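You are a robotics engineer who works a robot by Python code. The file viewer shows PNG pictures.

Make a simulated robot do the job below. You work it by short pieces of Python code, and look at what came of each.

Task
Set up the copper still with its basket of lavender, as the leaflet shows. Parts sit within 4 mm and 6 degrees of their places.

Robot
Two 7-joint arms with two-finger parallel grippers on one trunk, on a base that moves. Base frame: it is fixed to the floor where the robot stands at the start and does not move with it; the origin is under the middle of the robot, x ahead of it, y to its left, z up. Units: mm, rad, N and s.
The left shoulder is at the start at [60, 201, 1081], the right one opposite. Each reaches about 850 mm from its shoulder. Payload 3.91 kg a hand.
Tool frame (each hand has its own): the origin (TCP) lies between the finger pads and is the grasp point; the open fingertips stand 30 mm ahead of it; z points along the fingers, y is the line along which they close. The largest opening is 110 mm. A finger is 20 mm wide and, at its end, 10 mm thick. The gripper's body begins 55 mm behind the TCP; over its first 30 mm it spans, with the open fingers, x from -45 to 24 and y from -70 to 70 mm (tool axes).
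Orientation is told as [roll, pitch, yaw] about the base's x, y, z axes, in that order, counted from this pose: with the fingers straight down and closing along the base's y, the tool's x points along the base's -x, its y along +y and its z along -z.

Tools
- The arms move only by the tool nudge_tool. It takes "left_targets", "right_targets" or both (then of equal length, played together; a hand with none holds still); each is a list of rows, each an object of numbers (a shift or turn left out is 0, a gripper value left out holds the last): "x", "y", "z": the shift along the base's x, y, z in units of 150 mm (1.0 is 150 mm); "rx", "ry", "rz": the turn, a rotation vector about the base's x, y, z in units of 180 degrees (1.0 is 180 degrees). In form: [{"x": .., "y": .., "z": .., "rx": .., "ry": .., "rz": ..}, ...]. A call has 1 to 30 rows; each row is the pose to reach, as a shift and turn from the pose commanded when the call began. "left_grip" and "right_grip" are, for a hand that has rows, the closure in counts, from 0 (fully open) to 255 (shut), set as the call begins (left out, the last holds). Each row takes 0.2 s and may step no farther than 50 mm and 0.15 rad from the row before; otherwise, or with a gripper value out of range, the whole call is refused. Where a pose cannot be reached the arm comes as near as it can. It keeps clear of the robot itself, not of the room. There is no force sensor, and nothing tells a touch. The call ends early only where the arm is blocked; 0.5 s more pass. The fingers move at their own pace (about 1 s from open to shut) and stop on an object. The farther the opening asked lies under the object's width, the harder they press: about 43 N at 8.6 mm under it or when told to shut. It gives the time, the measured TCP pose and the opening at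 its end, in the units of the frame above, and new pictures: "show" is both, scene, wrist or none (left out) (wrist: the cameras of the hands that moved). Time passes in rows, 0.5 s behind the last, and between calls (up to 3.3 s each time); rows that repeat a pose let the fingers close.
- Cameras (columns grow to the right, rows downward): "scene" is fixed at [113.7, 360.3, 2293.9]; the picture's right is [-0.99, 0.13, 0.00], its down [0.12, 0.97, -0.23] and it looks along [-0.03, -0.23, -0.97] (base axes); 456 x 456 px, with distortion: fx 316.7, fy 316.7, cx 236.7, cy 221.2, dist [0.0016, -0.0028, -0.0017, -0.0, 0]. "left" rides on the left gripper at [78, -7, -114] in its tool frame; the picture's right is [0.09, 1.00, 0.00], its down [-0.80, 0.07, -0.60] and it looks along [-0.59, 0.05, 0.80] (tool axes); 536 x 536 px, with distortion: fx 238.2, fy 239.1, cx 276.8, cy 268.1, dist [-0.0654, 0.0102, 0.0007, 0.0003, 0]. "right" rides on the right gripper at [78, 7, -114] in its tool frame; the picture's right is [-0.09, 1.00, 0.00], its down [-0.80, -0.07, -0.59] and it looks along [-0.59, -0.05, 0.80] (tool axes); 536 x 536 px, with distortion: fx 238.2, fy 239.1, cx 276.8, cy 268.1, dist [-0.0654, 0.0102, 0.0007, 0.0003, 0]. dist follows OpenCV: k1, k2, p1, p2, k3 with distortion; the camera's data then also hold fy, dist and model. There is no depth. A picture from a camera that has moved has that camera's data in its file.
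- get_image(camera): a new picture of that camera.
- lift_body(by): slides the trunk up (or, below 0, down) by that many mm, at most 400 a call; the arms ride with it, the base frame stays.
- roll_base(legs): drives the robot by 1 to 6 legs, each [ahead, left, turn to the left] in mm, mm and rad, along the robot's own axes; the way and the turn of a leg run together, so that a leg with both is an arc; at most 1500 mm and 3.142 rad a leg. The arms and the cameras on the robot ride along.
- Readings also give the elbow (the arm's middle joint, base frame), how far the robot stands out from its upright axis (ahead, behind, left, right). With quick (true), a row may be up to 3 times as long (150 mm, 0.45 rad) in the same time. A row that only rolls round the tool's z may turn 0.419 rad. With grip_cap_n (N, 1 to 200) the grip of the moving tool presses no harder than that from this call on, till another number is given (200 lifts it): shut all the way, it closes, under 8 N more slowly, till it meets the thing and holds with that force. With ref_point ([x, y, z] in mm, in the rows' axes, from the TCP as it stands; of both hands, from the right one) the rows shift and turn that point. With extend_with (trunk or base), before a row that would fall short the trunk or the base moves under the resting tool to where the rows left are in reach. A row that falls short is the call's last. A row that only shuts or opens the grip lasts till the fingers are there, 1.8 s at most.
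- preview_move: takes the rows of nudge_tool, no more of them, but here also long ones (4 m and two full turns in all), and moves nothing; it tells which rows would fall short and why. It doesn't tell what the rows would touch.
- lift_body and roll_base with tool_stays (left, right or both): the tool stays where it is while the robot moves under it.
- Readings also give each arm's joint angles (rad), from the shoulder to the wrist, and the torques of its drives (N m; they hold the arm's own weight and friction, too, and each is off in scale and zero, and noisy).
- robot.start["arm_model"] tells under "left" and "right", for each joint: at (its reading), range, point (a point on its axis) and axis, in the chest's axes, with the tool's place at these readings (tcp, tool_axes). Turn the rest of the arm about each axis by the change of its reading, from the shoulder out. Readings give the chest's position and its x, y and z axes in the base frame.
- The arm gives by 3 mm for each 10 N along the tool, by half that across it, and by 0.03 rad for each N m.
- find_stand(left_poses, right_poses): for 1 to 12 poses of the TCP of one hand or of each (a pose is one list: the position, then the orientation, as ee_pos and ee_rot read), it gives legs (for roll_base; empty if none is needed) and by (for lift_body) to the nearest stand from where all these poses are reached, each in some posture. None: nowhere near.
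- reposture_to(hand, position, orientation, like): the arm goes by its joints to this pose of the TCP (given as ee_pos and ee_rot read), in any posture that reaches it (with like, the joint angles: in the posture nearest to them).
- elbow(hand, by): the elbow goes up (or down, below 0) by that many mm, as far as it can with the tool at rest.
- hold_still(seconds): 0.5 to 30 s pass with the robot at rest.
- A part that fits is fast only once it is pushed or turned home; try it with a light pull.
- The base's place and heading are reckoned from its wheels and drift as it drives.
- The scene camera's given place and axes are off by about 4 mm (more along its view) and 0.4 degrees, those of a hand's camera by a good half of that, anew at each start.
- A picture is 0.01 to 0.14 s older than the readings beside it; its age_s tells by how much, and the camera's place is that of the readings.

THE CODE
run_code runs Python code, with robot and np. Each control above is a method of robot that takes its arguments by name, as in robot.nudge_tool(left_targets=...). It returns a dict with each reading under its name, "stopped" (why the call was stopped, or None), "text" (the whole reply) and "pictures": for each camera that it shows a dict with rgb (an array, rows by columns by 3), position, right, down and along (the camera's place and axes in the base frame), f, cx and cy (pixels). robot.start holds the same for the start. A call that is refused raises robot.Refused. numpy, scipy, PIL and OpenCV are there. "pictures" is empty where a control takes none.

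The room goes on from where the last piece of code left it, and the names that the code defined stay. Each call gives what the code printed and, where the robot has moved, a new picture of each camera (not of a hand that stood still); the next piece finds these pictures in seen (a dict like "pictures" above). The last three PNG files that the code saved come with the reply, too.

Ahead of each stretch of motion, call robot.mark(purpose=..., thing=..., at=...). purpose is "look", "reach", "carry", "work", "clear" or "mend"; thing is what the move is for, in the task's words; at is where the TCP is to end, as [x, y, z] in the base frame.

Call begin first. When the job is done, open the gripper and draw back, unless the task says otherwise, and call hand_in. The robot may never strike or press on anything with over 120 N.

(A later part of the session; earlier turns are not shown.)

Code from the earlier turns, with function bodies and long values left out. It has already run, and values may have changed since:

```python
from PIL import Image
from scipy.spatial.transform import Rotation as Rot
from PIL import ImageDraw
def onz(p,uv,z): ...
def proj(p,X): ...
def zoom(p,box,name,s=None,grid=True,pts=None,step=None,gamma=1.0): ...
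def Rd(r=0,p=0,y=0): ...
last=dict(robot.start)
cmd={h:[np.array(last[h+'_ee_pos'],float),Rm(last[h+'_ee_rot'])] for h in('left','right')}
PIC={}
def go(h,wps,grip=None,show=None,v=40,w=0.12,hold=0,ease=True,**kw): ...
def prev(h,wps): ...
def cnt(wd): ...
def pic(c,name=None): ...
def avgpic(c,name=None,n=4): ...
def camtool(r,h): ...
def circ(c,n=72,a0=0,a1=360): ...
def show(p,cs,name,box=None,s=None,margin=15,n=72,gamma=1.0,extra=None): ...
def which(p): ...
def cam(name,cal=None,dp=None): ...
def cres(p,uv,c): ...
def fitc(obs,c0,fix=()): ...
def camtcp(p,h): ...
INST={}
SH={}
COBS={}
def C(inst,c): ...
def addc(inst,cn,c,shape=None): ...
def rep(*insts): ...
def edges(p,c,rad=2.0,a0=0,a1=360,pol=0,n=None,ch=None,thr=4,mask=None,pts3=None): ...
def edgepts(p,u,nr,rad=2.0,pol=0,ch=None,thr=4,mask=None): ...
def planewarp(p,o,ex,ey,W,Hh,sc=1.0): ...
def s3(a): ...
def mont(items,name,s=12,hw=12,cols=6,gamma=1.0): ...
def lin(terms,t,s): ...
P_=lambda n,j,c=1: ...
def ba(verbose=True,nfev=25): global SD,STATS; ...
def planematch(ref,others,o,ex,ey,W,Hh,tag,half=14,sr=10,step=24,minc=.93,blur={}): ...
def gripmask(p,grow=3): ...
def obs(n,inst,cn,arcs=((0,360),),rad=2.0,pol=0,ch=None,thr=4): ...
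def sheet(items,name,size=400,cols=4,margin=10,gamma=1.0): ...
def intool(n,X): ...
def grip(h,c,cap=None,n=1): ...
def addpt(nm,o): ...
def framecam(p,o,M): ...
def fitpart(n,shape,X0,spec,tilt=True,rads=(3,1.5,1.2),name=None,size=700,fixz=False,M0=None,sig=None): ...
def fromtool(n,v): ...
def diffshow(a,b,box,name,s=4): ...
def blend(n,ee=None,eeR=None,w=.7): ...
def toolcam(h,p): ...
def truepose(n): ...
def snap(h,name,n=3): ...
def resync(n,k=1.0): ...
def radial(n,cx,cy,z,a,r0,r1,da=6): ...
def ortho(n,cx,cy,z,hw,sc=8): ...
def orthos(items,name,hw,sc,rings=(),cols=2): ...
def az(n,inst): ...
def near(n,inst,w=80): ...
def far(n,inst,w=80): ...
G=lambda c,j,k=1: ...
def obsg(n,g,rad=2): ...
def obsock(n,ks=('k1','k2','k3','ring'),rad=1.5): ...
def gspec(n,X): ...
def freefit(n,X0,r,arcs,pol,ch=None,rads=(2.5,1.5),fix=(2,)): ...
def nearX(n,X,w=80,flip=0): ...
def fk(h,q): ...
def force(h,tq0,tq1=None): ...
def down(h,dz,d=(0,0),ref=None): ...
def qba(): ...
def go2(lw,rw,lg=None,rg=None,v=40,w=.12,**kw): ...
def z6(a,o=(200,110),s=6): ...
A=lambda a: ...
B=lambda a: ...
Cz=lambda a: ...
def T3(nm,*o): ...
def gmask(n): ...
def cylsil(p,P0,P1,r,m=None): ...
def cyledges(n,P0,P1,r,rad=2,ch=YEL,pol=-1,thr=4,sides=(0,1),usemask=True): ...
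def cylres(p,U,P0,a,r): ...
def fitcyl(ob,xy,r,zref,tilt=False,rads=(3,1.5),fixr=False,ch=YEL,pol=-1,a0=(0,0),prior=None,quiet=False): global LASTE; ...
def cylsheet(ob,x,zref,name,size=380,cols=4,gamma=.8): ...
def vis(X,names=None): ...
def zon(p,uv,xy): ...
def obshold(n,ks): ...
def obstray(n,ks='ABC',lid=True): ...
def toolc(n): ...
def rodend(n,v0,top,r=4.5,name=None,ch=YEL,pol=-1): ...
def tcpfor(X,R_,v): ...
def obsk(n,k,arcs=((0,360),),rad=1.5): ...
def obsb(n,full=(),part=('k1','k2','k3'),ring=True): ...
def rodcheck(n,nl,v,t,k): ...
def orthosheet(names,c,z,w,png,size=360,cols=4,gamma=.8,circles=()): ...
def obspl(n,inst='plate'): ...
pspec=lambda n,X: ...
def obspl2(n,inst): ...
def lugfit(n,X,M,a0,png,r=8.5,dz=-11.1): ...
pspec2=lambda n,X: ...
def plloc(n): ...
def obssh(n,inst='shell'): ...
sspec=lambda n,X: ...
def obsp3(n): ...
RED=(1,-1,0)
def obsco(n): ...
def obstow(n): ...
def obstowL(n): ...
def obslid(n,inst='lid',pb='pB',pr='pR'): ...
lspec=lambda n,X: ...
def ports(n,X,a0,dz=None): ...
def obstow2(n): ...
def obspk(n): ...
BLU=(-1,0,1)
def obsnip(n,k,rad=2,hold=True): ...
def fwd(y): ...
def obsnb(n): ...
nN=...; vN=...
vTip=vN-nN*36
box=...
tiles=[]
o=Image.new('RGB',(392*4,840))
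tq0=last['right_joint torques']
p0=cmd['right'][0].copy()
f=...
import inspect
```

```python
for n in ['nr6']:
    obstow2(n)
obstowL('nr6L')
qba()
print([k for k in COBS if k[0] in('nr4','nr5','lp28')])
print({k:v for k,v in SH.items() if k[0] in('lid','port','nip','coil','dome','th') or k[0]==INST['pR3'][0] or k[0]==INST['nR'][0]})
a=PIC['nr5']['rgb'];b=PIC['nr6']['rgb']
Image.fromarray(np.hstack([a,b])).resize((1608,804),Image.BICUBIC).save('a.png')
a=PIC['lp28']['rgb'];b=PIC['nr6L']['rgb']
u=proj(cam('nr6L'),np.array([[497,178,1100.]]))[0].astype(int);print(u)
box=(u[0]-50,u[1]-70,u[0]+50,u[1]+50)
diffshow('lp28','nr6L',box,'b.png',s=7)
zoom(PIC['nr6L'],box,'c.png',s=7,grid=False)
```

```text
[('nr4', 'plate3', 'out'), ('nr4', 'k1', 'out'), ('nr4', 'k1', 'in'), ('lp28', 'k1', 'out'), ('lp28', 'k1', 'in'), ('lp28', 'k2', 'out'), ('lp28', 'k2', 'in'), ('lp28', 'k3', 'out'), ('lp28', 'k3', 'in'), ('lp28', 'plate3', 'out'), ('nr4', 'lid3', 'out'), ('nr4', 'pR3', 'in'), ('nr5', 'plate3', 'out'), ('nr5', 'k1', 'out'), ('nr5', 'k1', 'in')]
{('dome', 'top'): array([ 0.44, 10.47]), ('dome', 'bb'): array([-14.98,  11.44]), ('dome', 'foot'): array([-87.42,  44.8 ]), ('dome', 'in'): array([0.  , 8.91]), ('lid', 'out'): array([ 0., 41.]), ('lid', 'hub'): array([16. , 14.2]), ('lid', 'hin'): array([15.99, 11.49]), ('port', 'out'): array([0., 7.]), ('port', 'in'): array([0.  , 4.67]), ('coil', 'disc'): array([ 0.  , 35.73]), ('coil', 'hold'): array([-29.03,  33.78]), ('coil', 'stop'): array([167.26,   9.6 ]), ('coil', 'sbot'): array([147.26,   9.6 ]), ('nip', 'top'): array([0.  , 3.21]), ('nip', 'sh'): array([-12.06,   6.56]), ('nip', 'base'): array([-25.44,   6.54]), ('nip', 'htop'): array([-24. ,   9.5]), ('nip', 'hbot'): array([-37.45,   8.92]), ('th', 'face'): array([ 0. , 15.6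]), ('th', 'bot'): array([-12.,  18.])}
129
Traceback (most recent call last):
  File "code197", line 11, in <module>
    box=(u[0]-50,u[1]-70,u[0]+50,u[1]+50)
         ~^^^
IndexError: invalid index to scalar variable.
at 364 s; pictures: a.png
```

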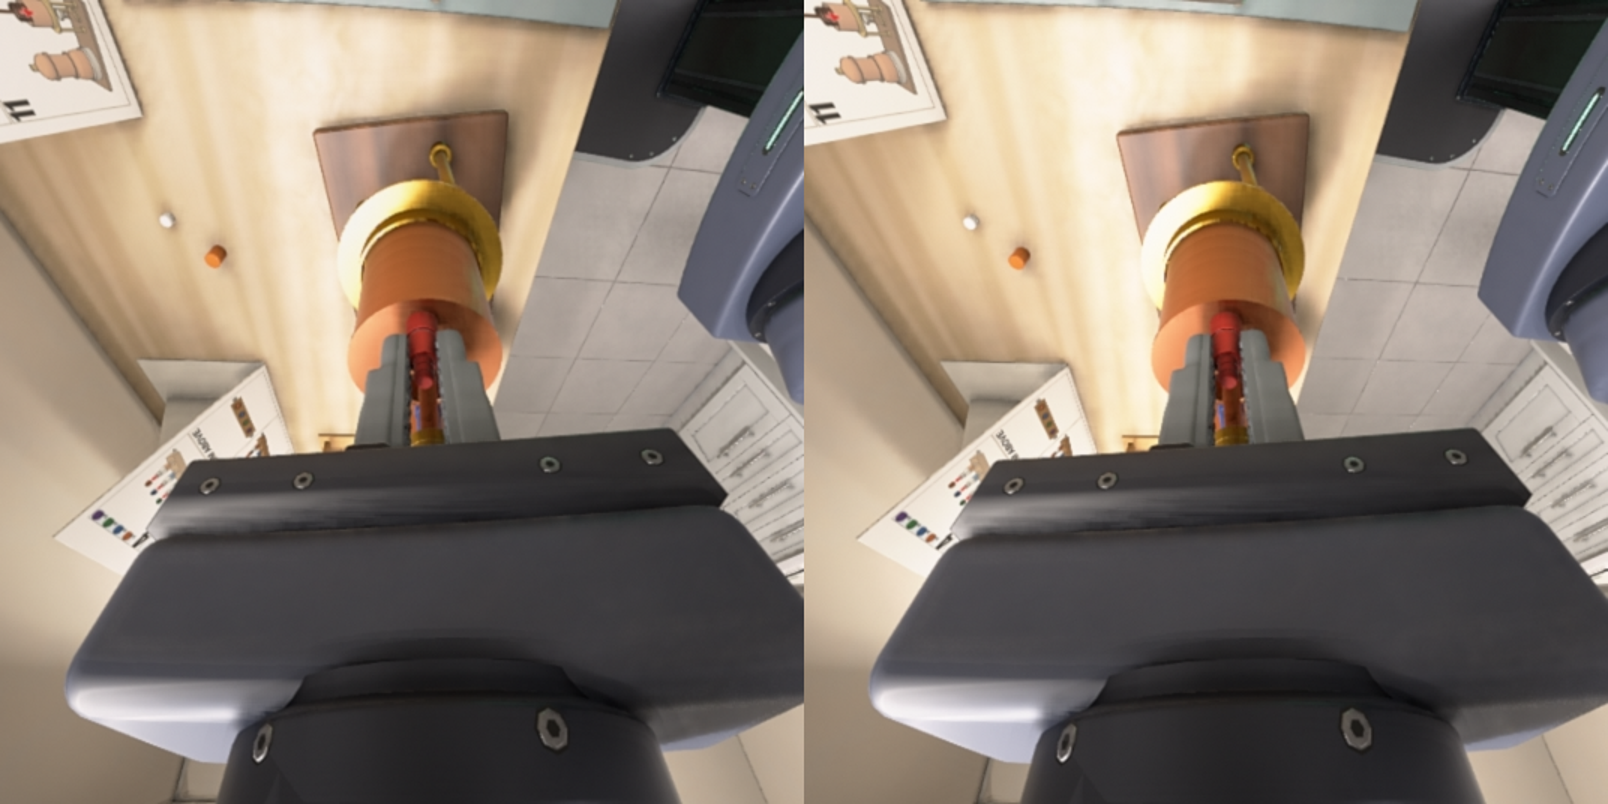

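```python
for k in [k for k in COBS if k[0]=='nr6']: del COBS[k]
obspk('nr6');qba()
u=proj(cam('nr6L'),np.array([497,178,1100.])).astype(int);print(u)
box=(u[0]-50,u[1]-70,u[0]+50,u[1]+50)
diffshow('lp28','nr6L',box,'b.png',s=7)
zoom(PIC['nr6L'],box,'c.png',s=7,grid=False)
for n in ['nr4','nr5','nr6']:
    print(truepose(n)[0])
    X,M=fitpart(n,'lid',[498,176.4,1100.8 if n!='nr6' else 1103],{'out':(0,near(n,'lid3',100),None)},tilt=False,fixz=True,name='a.png' if n=='nr6' else None)
diffshow('nr5','nr6',(210,100,360,280),'d.png',s=5)
```

```text
[129 195]
[ 505.12  146.78 1160.74]
nr4 lid world [ 498.03  176.49 1100.8 ] tool [-17.4    0.79  64.98] axis [   0.    0. 1000.] med 0.11 {'out': 45}
[ 503.3   147.45 1146.47]
nr5 lid world [ 497.54  177.68 1100.8 ] tool [-20.27  -0.2   51.2 ] axis [   0.    0. 1000.] med 0.12 {'out': 43}
[ 503.64  146.95 1149.04]
nr6 lid world [ 497.79  177.46 1103.  ] tool [-20.78  -0.46  51.51] axis [   0.    0. 1000.] med 0.21 {'out': 42}
at 364 s; pictures: c.png, a.png, d.png
```

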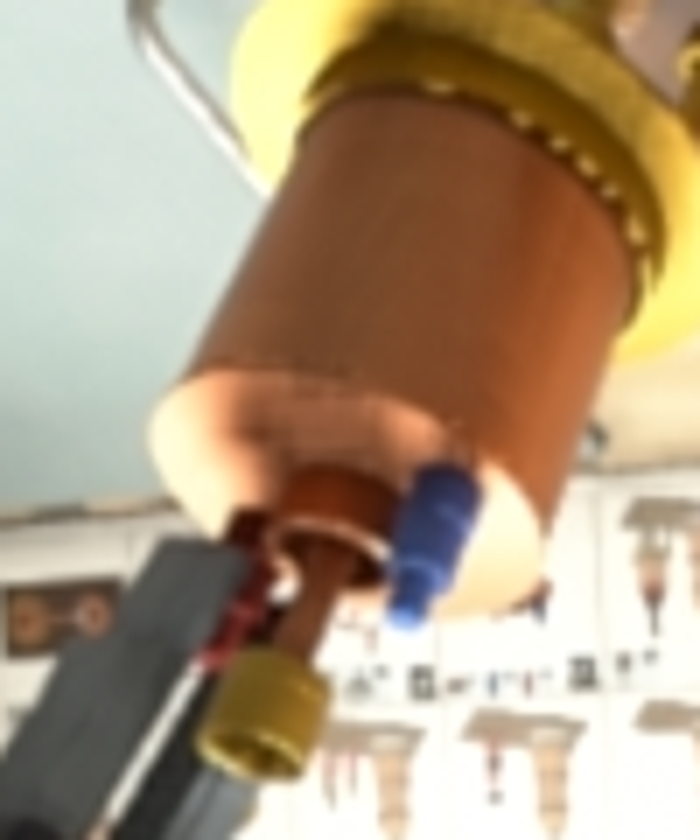

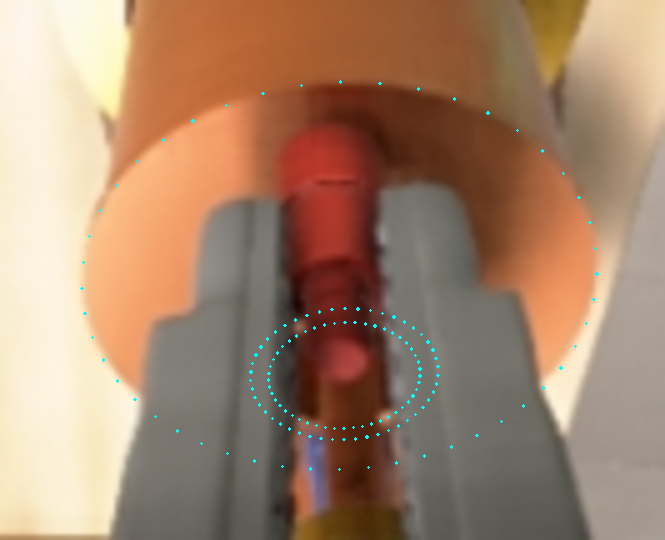

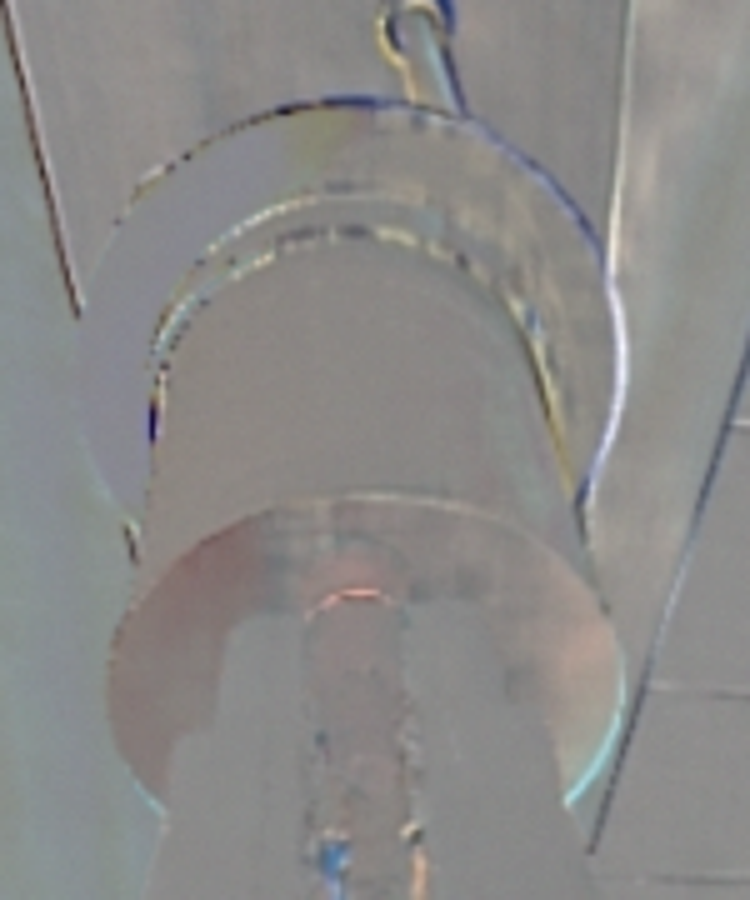

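View b.png

```text
The path b.png is not an absolute path, it should start with `/`. Maybe you meant /b.png?
```

```python
u=proj(cam('nr6L'),np.array([497,178,1100.])).astype(int)
box=(u[0]-45,u[1]-30,u[0]+45,u[1]+50)
diffshow('lp28','nr6L',box,'b.png',s=10)
def side(ns,box,name,s=8,gamma=1.0):
    x0,y0,x1,y1=box
    t=[np.array(Image.fromarray((255*(PIC[n]['rgb'][y0:y1,x0:x1]/255.)**gamma).astype(np.uint8)).resize(((x1-x0)*s,(y1-y0)*s),Image.BICUBIC)) for n in ns]
    Image.fromarray(np.hstack(t)).save(name)
side(['nr5','nr6'],(255,190,310,270),'a.png',s=12)
side(['lp28','nr6L'],box,'c.png',s=9)
```

```text
at 364 s; pictures: b.png, a.png, c.png
```

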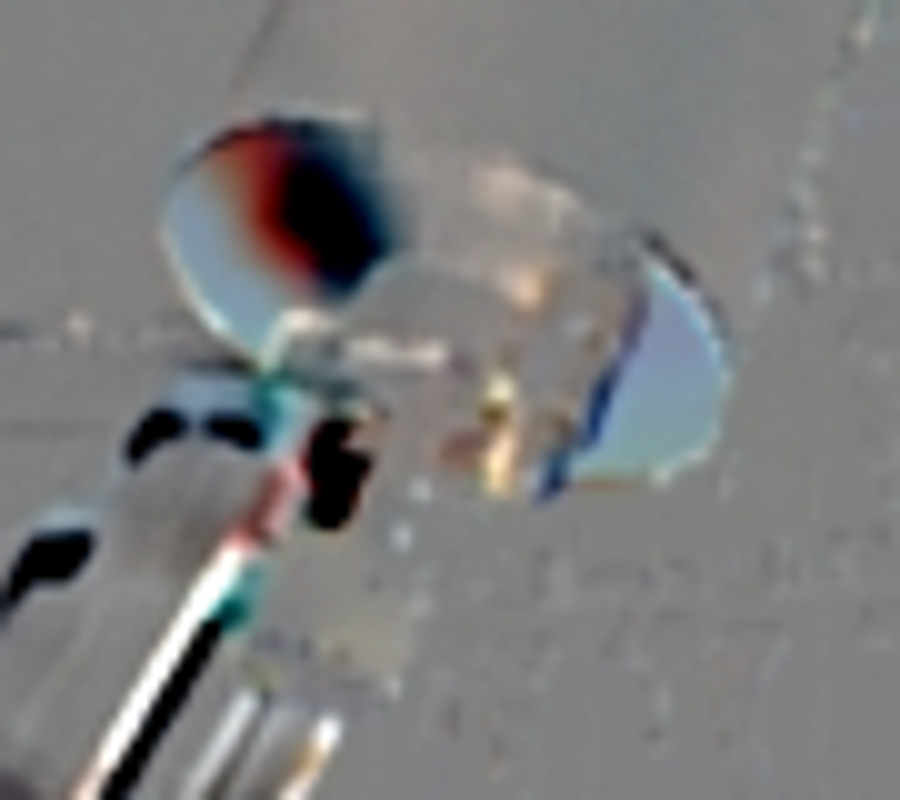

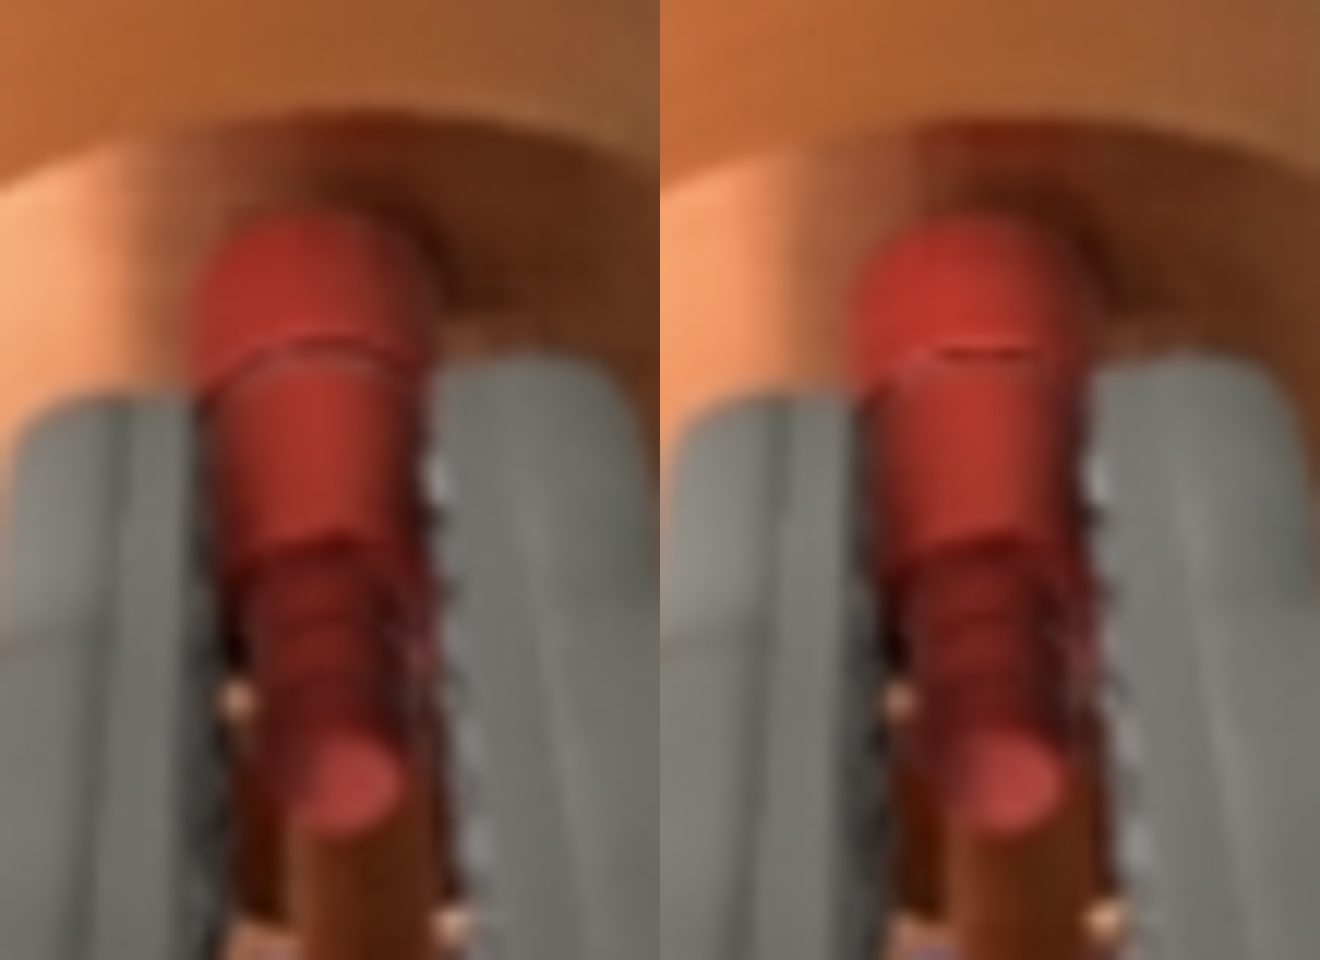

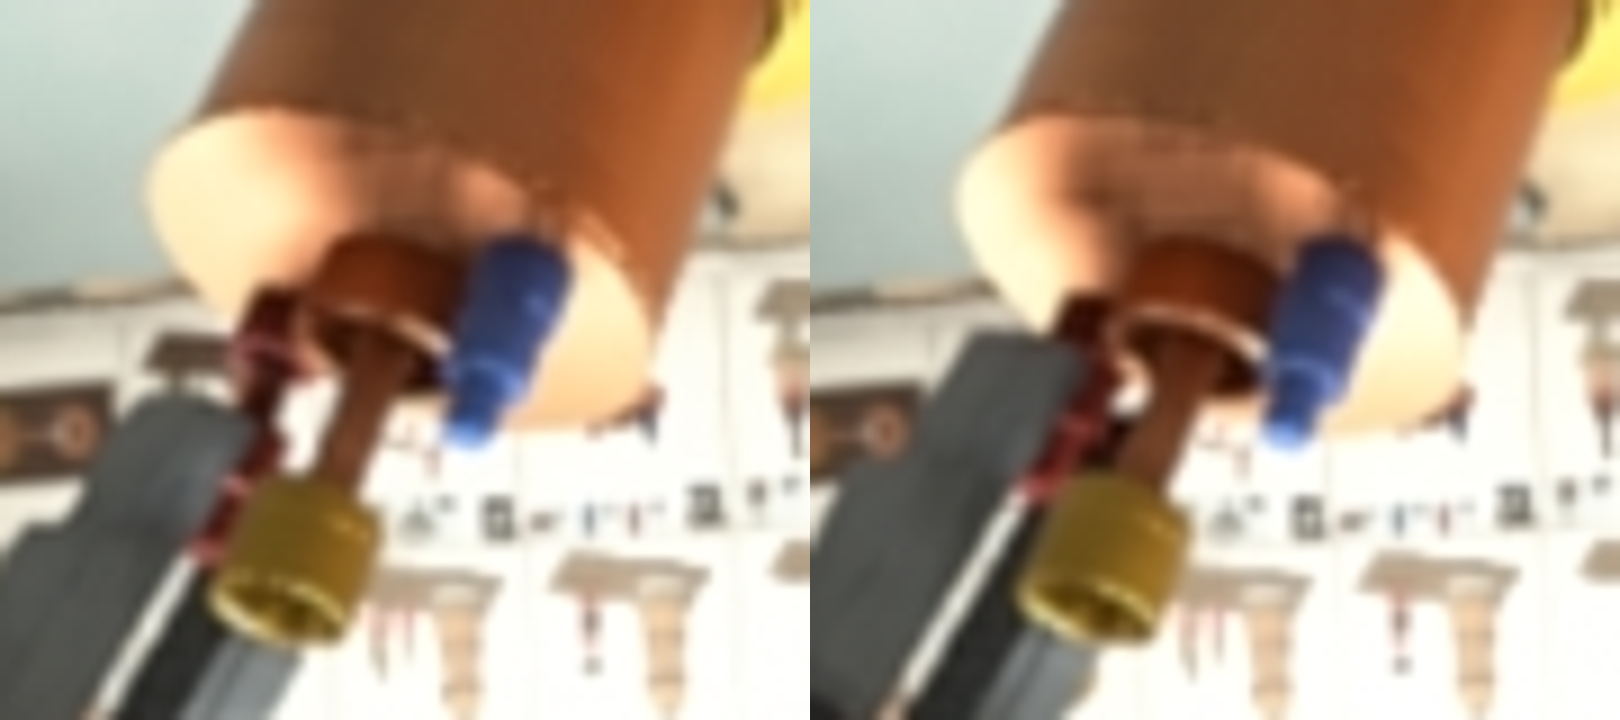

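```python
for n in ['nb5','nb6','nb7','nb8','nr4','nr5','nr6']:
    print(n,truepose(n)[0],PIC[n]['cmd'][0],PIC[n]['w'],PIC[n]['tq'])
side(['nb6','nb7'],(240,180,320,290),'a.png',s=9)
u=proj(cam('lp26'),np.array([497,178,1100.])).astype(int)
box=(u[0]-45,u[1]-30,u[0]+45,u[1]+50)
side(['lp25','lp26'],box,'c.png',s=9)
diffshow('nb6','nb7',(210,100,360,280),'d.png',s=5)
```

```text
nb5 [ 492.14  208.72 1159.39] [ 492.02  207.44 1159.75] 12.0 [-3.1, -17.22, 0.77, -6.1, -0.09, 0.14, -0.02]
nb6 [ 491.99  207.34 1144.93] [ 491.92  206.24 1140.05] 12.0 [-1.88, -11.59, -0.1, -2.81, -0.11, 0.35, 0.03]
nb7 [ 492.28  206.84 1146.93] [ 491.92  206.24 1148.05] 12.0 [-3.37, -17.72, 0.73, -6.86, -0.3, 0.5, -0.02]
nb8 [ 492.65  206.11 1145.06] [ 491.92  206.24 1144.85] 25.9 [-3.79, -16.24, 1.0, -6.62, -0.05, 0.33, -0.03]
nr4 [ 505.12  146.78 1160.74] [ 503.35  147.73 1160.73] 11.7 [-4.1, -14.08, 3.36, -6.07, 0.24, 0.06, 0.02]
nr5 [ 503.3   147.45 1146.47] [ 502.45  148.23 1140.23] 11.7 [-2.26, -8.94, 1.45, -1.75, -0.11, 0.34, 0.02]
nr6 [ 503.64  146.95 1149.04] [ 502.45  148.23 1148.73] 11.6 [-4.65, -13.82, 3.1, -6.26, 0.15, 0.08, 0.06]
at 364 s; pictures: a.png, c.png, d.png
```

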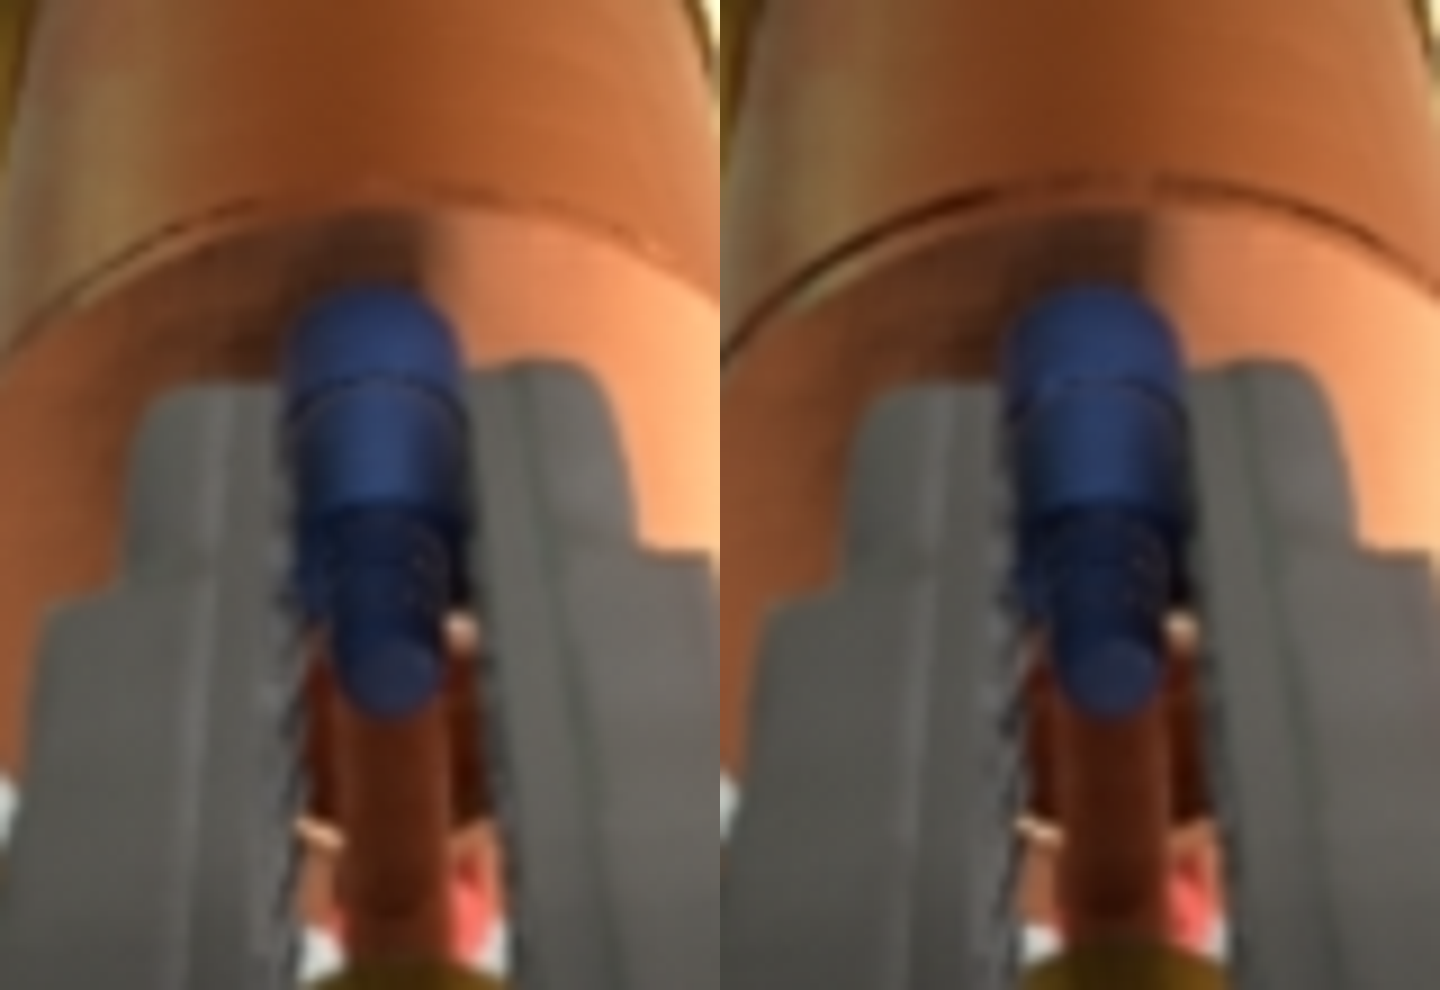

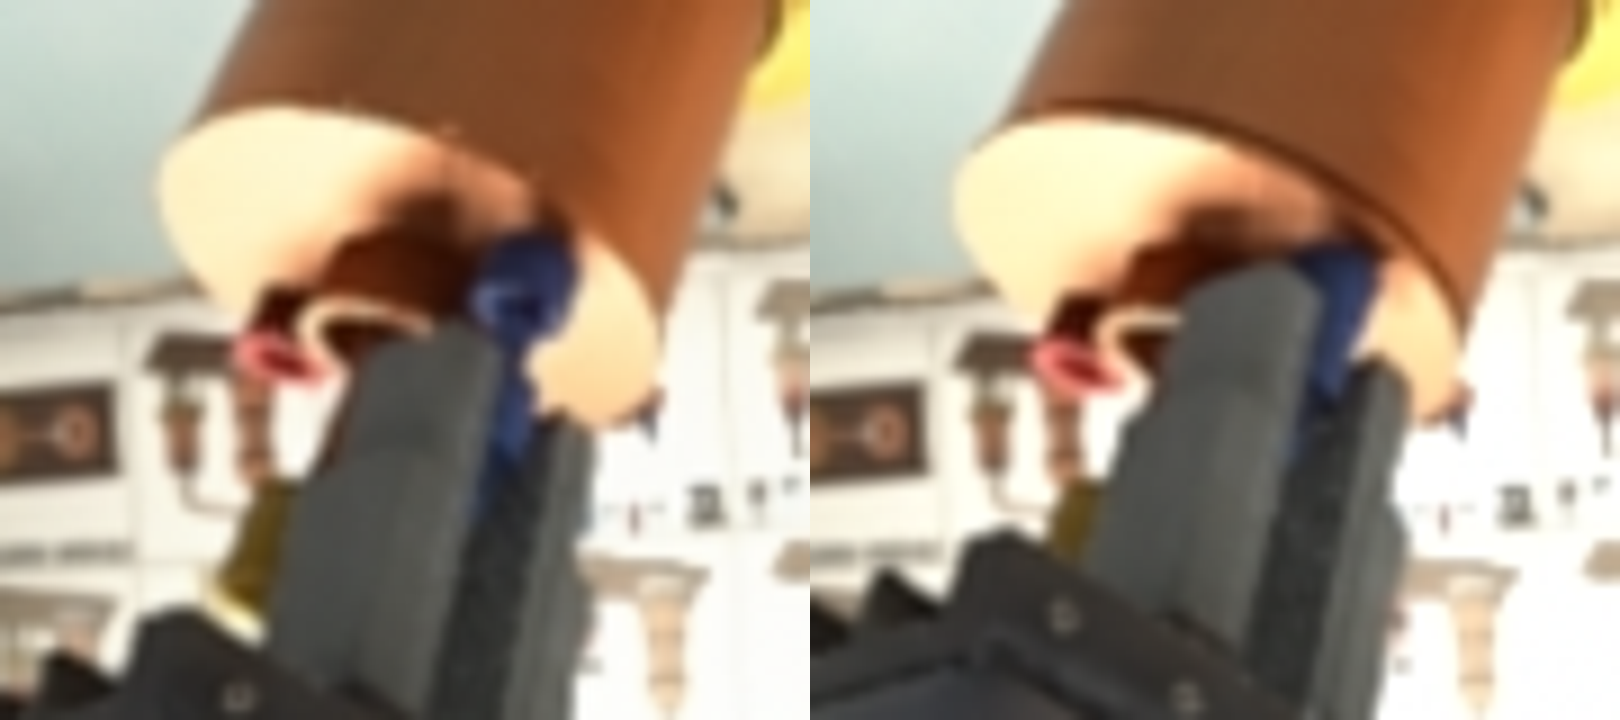

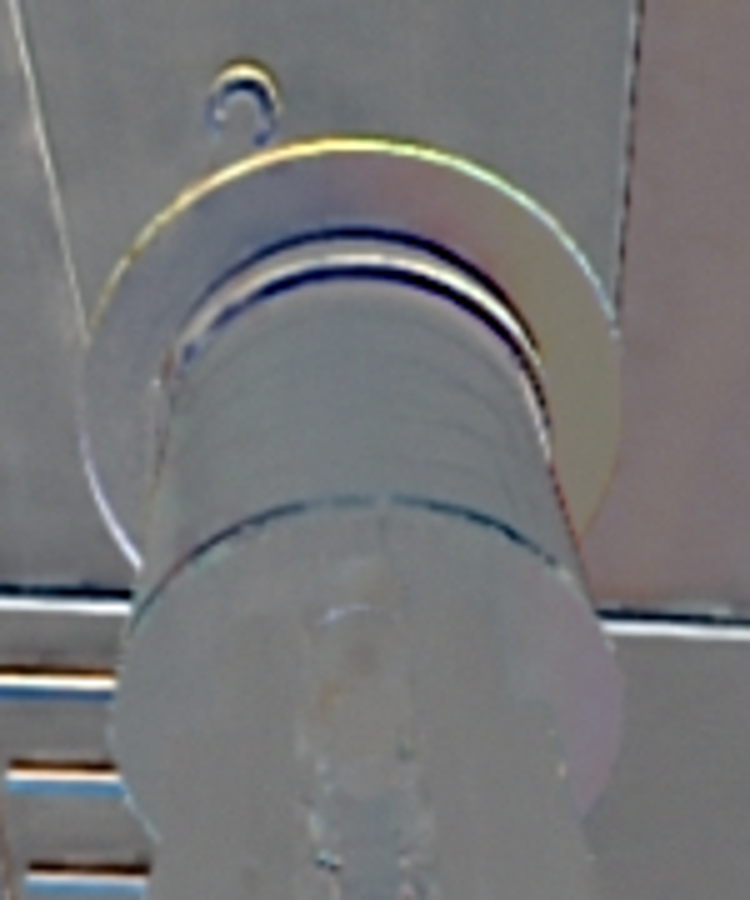

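```python
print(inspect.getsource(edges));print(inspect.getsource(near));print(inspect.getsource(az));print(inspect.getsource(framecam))
for n in ['nb5','nb6','nb7','nr3','nr4','nr5','nr6']:
    t,M=truepose(n);print(n,t,Rot.from_matrix(M@Rd(0,0,0).T).as_euler('xyz',degrees=True))
def colprof(n,x0,x1,y0,y1):
    a=PIC[n]['rgb'][y0:y1,x0:x1].astype(float).mean(1)
    return a
import matplotlib
```

```text
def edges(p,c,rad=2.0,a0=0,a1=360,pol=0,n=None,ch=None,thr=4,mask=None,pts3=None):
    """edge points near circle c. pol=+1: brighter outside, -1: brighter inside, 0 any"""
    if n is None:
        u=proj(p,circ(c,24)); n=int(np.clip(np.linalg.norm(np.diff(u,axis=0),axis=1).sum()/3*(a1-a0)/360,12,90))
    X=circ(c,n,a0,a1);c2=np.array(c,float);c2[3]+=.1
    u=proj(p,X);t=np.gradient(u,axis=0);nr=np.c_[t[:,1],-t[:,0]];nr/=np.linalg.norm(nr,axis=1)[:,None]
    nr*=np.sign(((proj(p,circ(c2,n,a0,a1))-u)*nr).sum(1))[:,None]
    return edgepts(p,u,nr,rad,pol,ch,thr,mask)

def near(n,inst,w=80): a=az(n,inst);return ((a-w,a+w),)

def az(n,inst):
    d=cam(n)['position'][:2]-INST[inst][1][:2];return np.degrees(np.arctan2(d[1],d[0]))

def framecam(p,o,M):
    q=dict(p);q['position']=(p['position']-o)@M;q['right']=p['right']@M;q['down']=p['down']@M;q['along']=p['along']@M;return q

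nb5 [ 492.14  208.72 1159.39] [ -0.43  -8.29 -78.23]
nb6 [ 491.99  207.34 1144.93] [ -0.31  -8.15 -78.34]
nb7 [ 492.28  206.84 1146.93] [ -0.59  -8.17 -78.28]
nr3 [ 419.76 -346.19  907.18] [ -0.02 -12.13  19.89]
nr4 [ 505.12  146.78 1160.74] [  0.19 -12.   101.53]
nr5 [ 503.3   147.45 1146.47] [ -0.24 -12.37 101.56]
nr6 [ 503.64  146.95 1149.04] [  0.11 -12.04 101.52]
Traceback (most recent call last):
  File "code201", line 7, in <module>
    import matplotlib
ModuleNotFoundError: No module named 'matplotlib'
at 364 s; pictures: none, as the robot has not moved
```

```python
def fitnip(n,X0,ch,name=None):
    p=cam(n);X=np.array(X0,float);M=np.eye(3)
    d=p['position'][:2]-X[:2];a=np.degrees(np.arctan2(d[1],d[0]))
    spec={'top':(0,((a+110,a+250),),ch),'sh':(1,((a-45,a+45),),(1,1,1)),'base':(-1,((a-40,a+40),),(1,1,1))}
    out={}
    for c,(pol,arcs,chh) in spec.items():
        cc=np.array([*X[:2],X[2]+SH[('nip',c)][0],SH[('nip',c)][1]])
        U=edges(p,cc,2.0,*arcs[0],pol,ch=chh,thr=2)
        out[c]=U
        print(n,c,len(U),np.round(np.mean(cres(p,U,cc)),2) if len(U) else None)
    u=np.vstack([proj(p,circ(np.array([*X[:2],X[2]+SH[('nip',c)][0],SH[('nip',c)][1]]),40)) for c in spec]+[proj(p,circ(np.array([*X[:2],X[2]-25.44-12,7.0]),40))])
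    x0,y0,w,h,s=258,200,48,68,14
    t=Image.fromarray(p['rgb']).crop((x0,y0,x0+w,y0+h)).resize((w*s,h*s),Image.BICUBIC);dd=ImageDraw.Draw(t)
    for x,y in (u-[x0,y0]+.5)*s: dd.ellipse([x-1,y-1,x+1,y+1],fill=(0,255,255))
    for U in out.values():
        for x,y in (U-[x0,y0]+.5)*s: dd.ellipse([x-1.5,y-1.5,x+1.5,y+1.5],fill=(255,255,0))
    return np.array(t)
Xb=zon(cam('nb6'),(282.8-.5,255.6-.5),(492,205)) if False else onz(cam('nb6'),np.array([282.3,255.1]),1138.2)
Xr=onz(cam('nr5'),np.array([282.8,254.5]),1138.2)
Xr6=onz(cam('nr6'),np.array([282.8,254.5]),1140.7)
print(Xb,Xr,Xr6,intool('nb6',Xb),intool('nr5',Xr),intool('nr6',Xr6))
Image.fromarray(np.hstack([fitnip('nb6',Xb,BLU),fitnip('nr5',Xr,RED),fitnip('nr6',Xr6,RED)])).save('a.png')
print(INST['pR3'],INST['pB2'],INST['lid2'],INST['nB'],INST['nR'])
```

```text
[ 492.36  203.91 1138.2 ] [ 502.29  152.63 1138.2 ] [ 502.58  152.11 1140.7 ] [-2.44 -0.3   7.15] [-3.38 -0.01  9.2 ] [-3.42 -0.01  9.26]
nb6 top 12 -0.25
nb6 sh 11 0.33
nb6 base 12 -0.31
nr5 top 12 -0.64
nr5 sh 11 0.36
nr5 base 12 -1.29
nr6 top 11 -0.65
nr6 sh 11 0.26
nr6 base 8 -0.94
['port', array([ 503.42,  150.37, 1112.86])] ['port', array([ 492.41,  204.38, 1112.81])] ['lid', array([ 497.5 ,  177.96, 1100.82])] ['nip', array([ 420.27, -294.98,  899.71])] ['nip', array([ 423.38, -344.83,  899.77])]
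at 364 s; pictures: none, as the robot has not moved
```

View /a.png

```text
The path /a.png does not exist. Please provide a valid path.
```

```python
im=Image.fromarray(np.hstack([fitnip('nb6',Xb,BLU),fitnip('nr5',Xr,RED),fitnip('nr6',Xr6,RED)]));im=im.resize((im.width*3//4,im.height*3//4));im.save('e.png')
```

```text
nb6 top 12 -0.25
nb6 sh 11 0.33
nb6 base 12 -0.31
nr5 top 12 -0.64
nr5 sh 11 0.36
nr5 base 12 -1.29
nr6 top 11 -0.65
nr6 sh 11 0.26
nr6 base 8 -0.94
at 364 s; pictures: e.png
```

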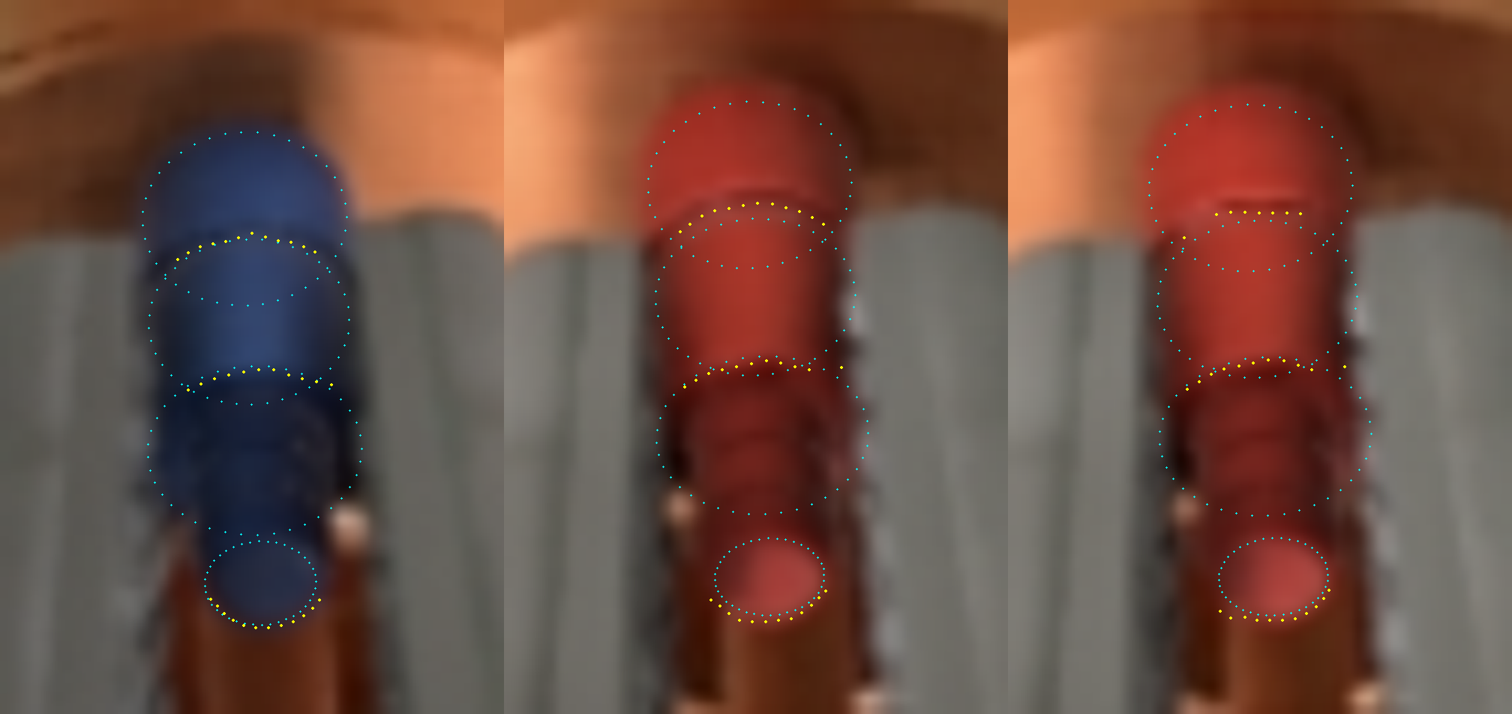

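```python
down('right',-2.5,(-0.6,0.6),ref=tq0)
snap('right','nr7');snap('left','nr7L')
obspk('nr7');obstowL('nr7L');qba()
u=proj(cam('nr6L'),np.array([497,178,1100.])).astype(int)
box=(u[0]-45,u[1]-30,u[0]+45,u[1]+50)
side(['nr6','nr7'],(235,190,330,290),'a.png',s=8)
side(['nr6L','nr7L'],box,'c.png',s=9)
print(truepose('nr7')[0])
```

```text
right pos [ 503.6  148.7 1150.2] rpy° [  0.06 -11.92 101.53] w 11.6 err [ 1.75 -0.13 -1.03] | q [-0.54, 0.86, 0.39, 1.18, -0.37, 1.31, -0.82] elbow [338.7, -151.9, 1390.0] chest [60.7, 1.0, 1137.4] stopped None t 364.2
moved 1.0
force on tool ~ [ 1.3  0.5 -0.1] moment [-0.19  0.33  0.08]
nr7 true-cmd [ 1.54 -0.81 -0.84] rot [-4.21  0.58  2.81] tq [-4.45, -14.81, 3.54, -5.87, 0.25, -0.08, 0.03]
nr7L true-cmd [-0.3   0.86 -0.34] rot [-0.56 -4.07  2.01] tq [0.49, 0.43, 3.08, -6.13, 0.27, -0.48, -0.1]
[ 502.88  148.02 1150.46]
at 364 s; pictures: scene, a.png, c.png
```

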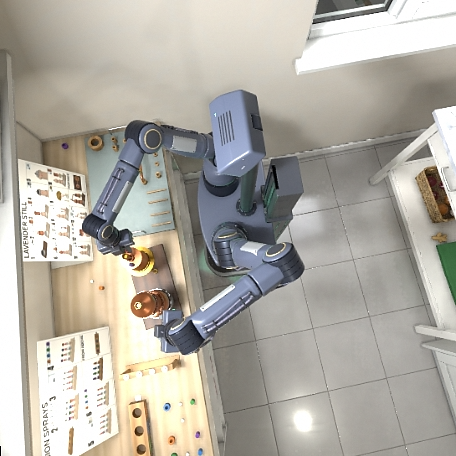

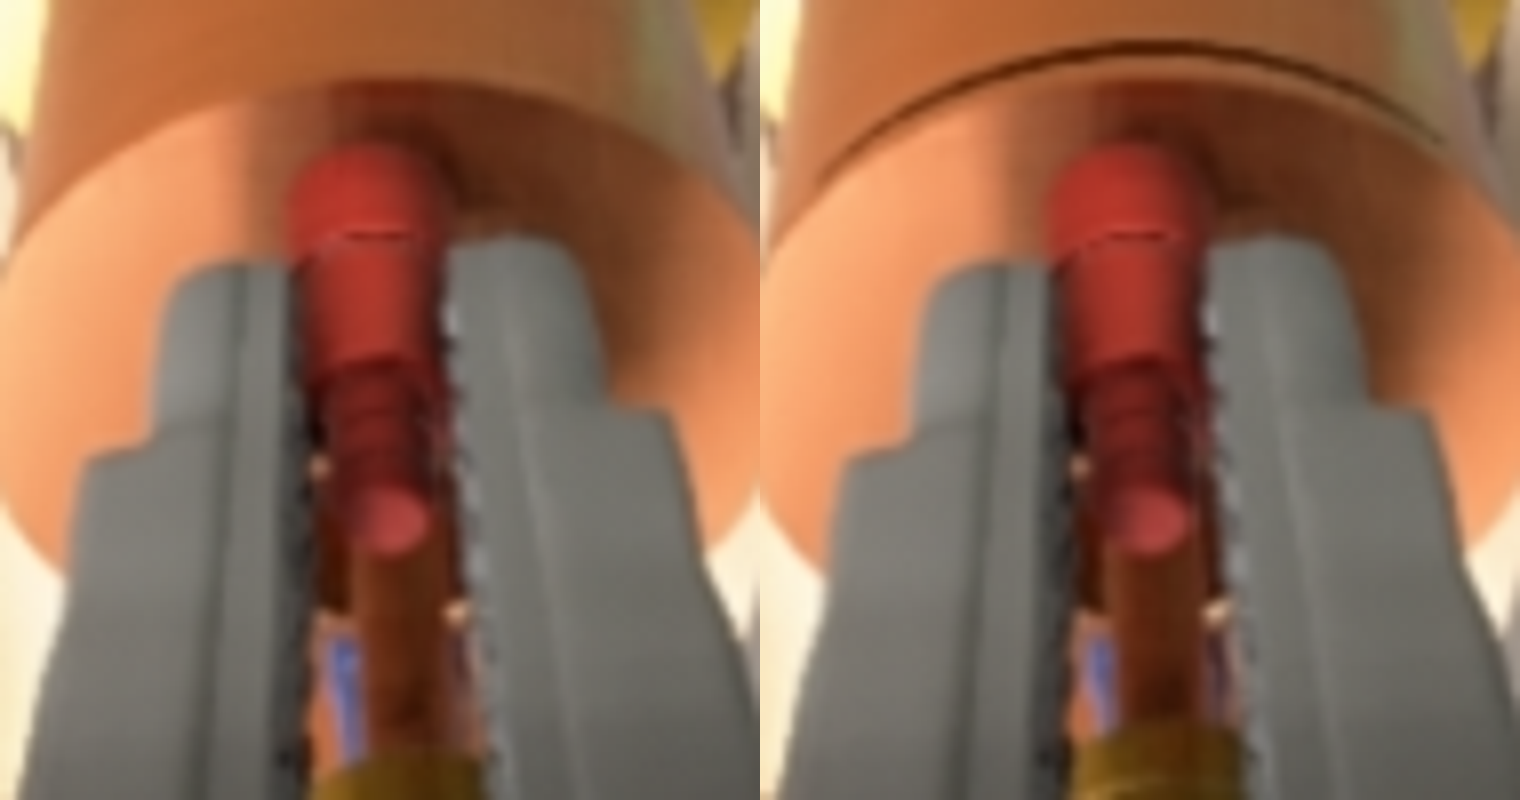

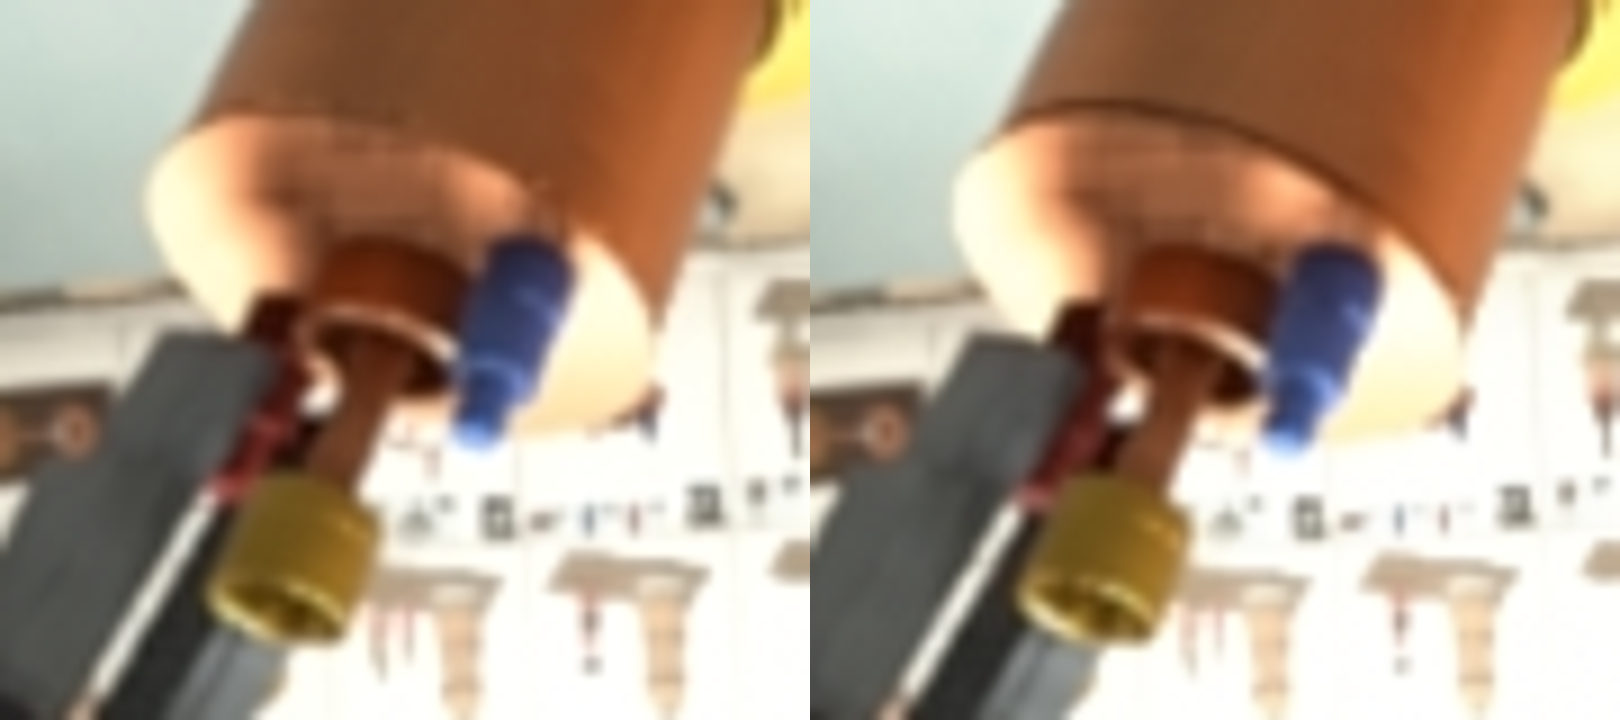

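```python
robot.mark(purpose="clear",thing="red nipple: set the lid back and let go",at=[503,148,1146.5])
down('right',4.8,(0,0),ref=tq0)
grip('right',cnt(26),cap=30)
snap('right','nr8');snap('left','nr8L')
obspk('nr8');obstowL('nr8L');qba()
X,M=fitpart('nr8','lid',[497.2,178.4,1100.8],{'out':(0,near('nr8','lid3',100),None)},tilt=False,fixz=True,name='a.png')
ims=[PIC[n]['rgb'] for n in ['nb4','nb1','nr1','ld1']]
Image.fromarray(np.vstack([np.hstack(ims[:2]),np.hstack(ims[2:])])).resize((1500,1500),Image.BICUBIC).save('b.png')
```

```text
right pos [ 503.6  148.8 1145.3] rpy° [ -0.23 -12.15 101.76] w 11.5 err [ 1.75 -0.03 -1.13] | q [-0.54, 0.86, 0.39, 1.19, -0.38, 1.29, -0.82] elbow [340.0, -150.9, 1388.0] chest [60.6, 1.0, 1137.4] stopped None t 365.0
moved -4.9
force on tool ~ [-0.8 -0.9  0.8] moment [0.26 0.03 0.03]
right pos [ 503.9  149.3 1145.4] rpy° [ -0.11 -12.03 101.76] w 26.3 err [ 2.05  0.47 -1.03] | q [-0.54, 0.86, 0.39, 1.18, -0.38, 1.29, -0.82] elbow [340.4, -151.9, 1392.0] chest [60.7, 1.0, 1137.4] stopped None t 365.8
nr8 true-cmd [ 2.22 -0.51 -1.22] rot [-2.38 -1.2   6.19] tq [-4.67, -14.19, 3.11, -5.66, 0.14, -0.08, 0.07]
nr8L true-cmd [-0.29  0.87 -0.4 ] rot [-0.54 -4.11  2.  ] tq [0.22, 0.51, 2.79, -6.31, 0.28, -0.49, -0.07]
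nr8 lid world [ 498.27  178.02 1100.8 ] tool [-20.22  -0.62  49.95] axis [   0.    0. 1000.] med 0.19 {'out': 41}
at 366 s; pictures: scene, right, a.png, b.png
```

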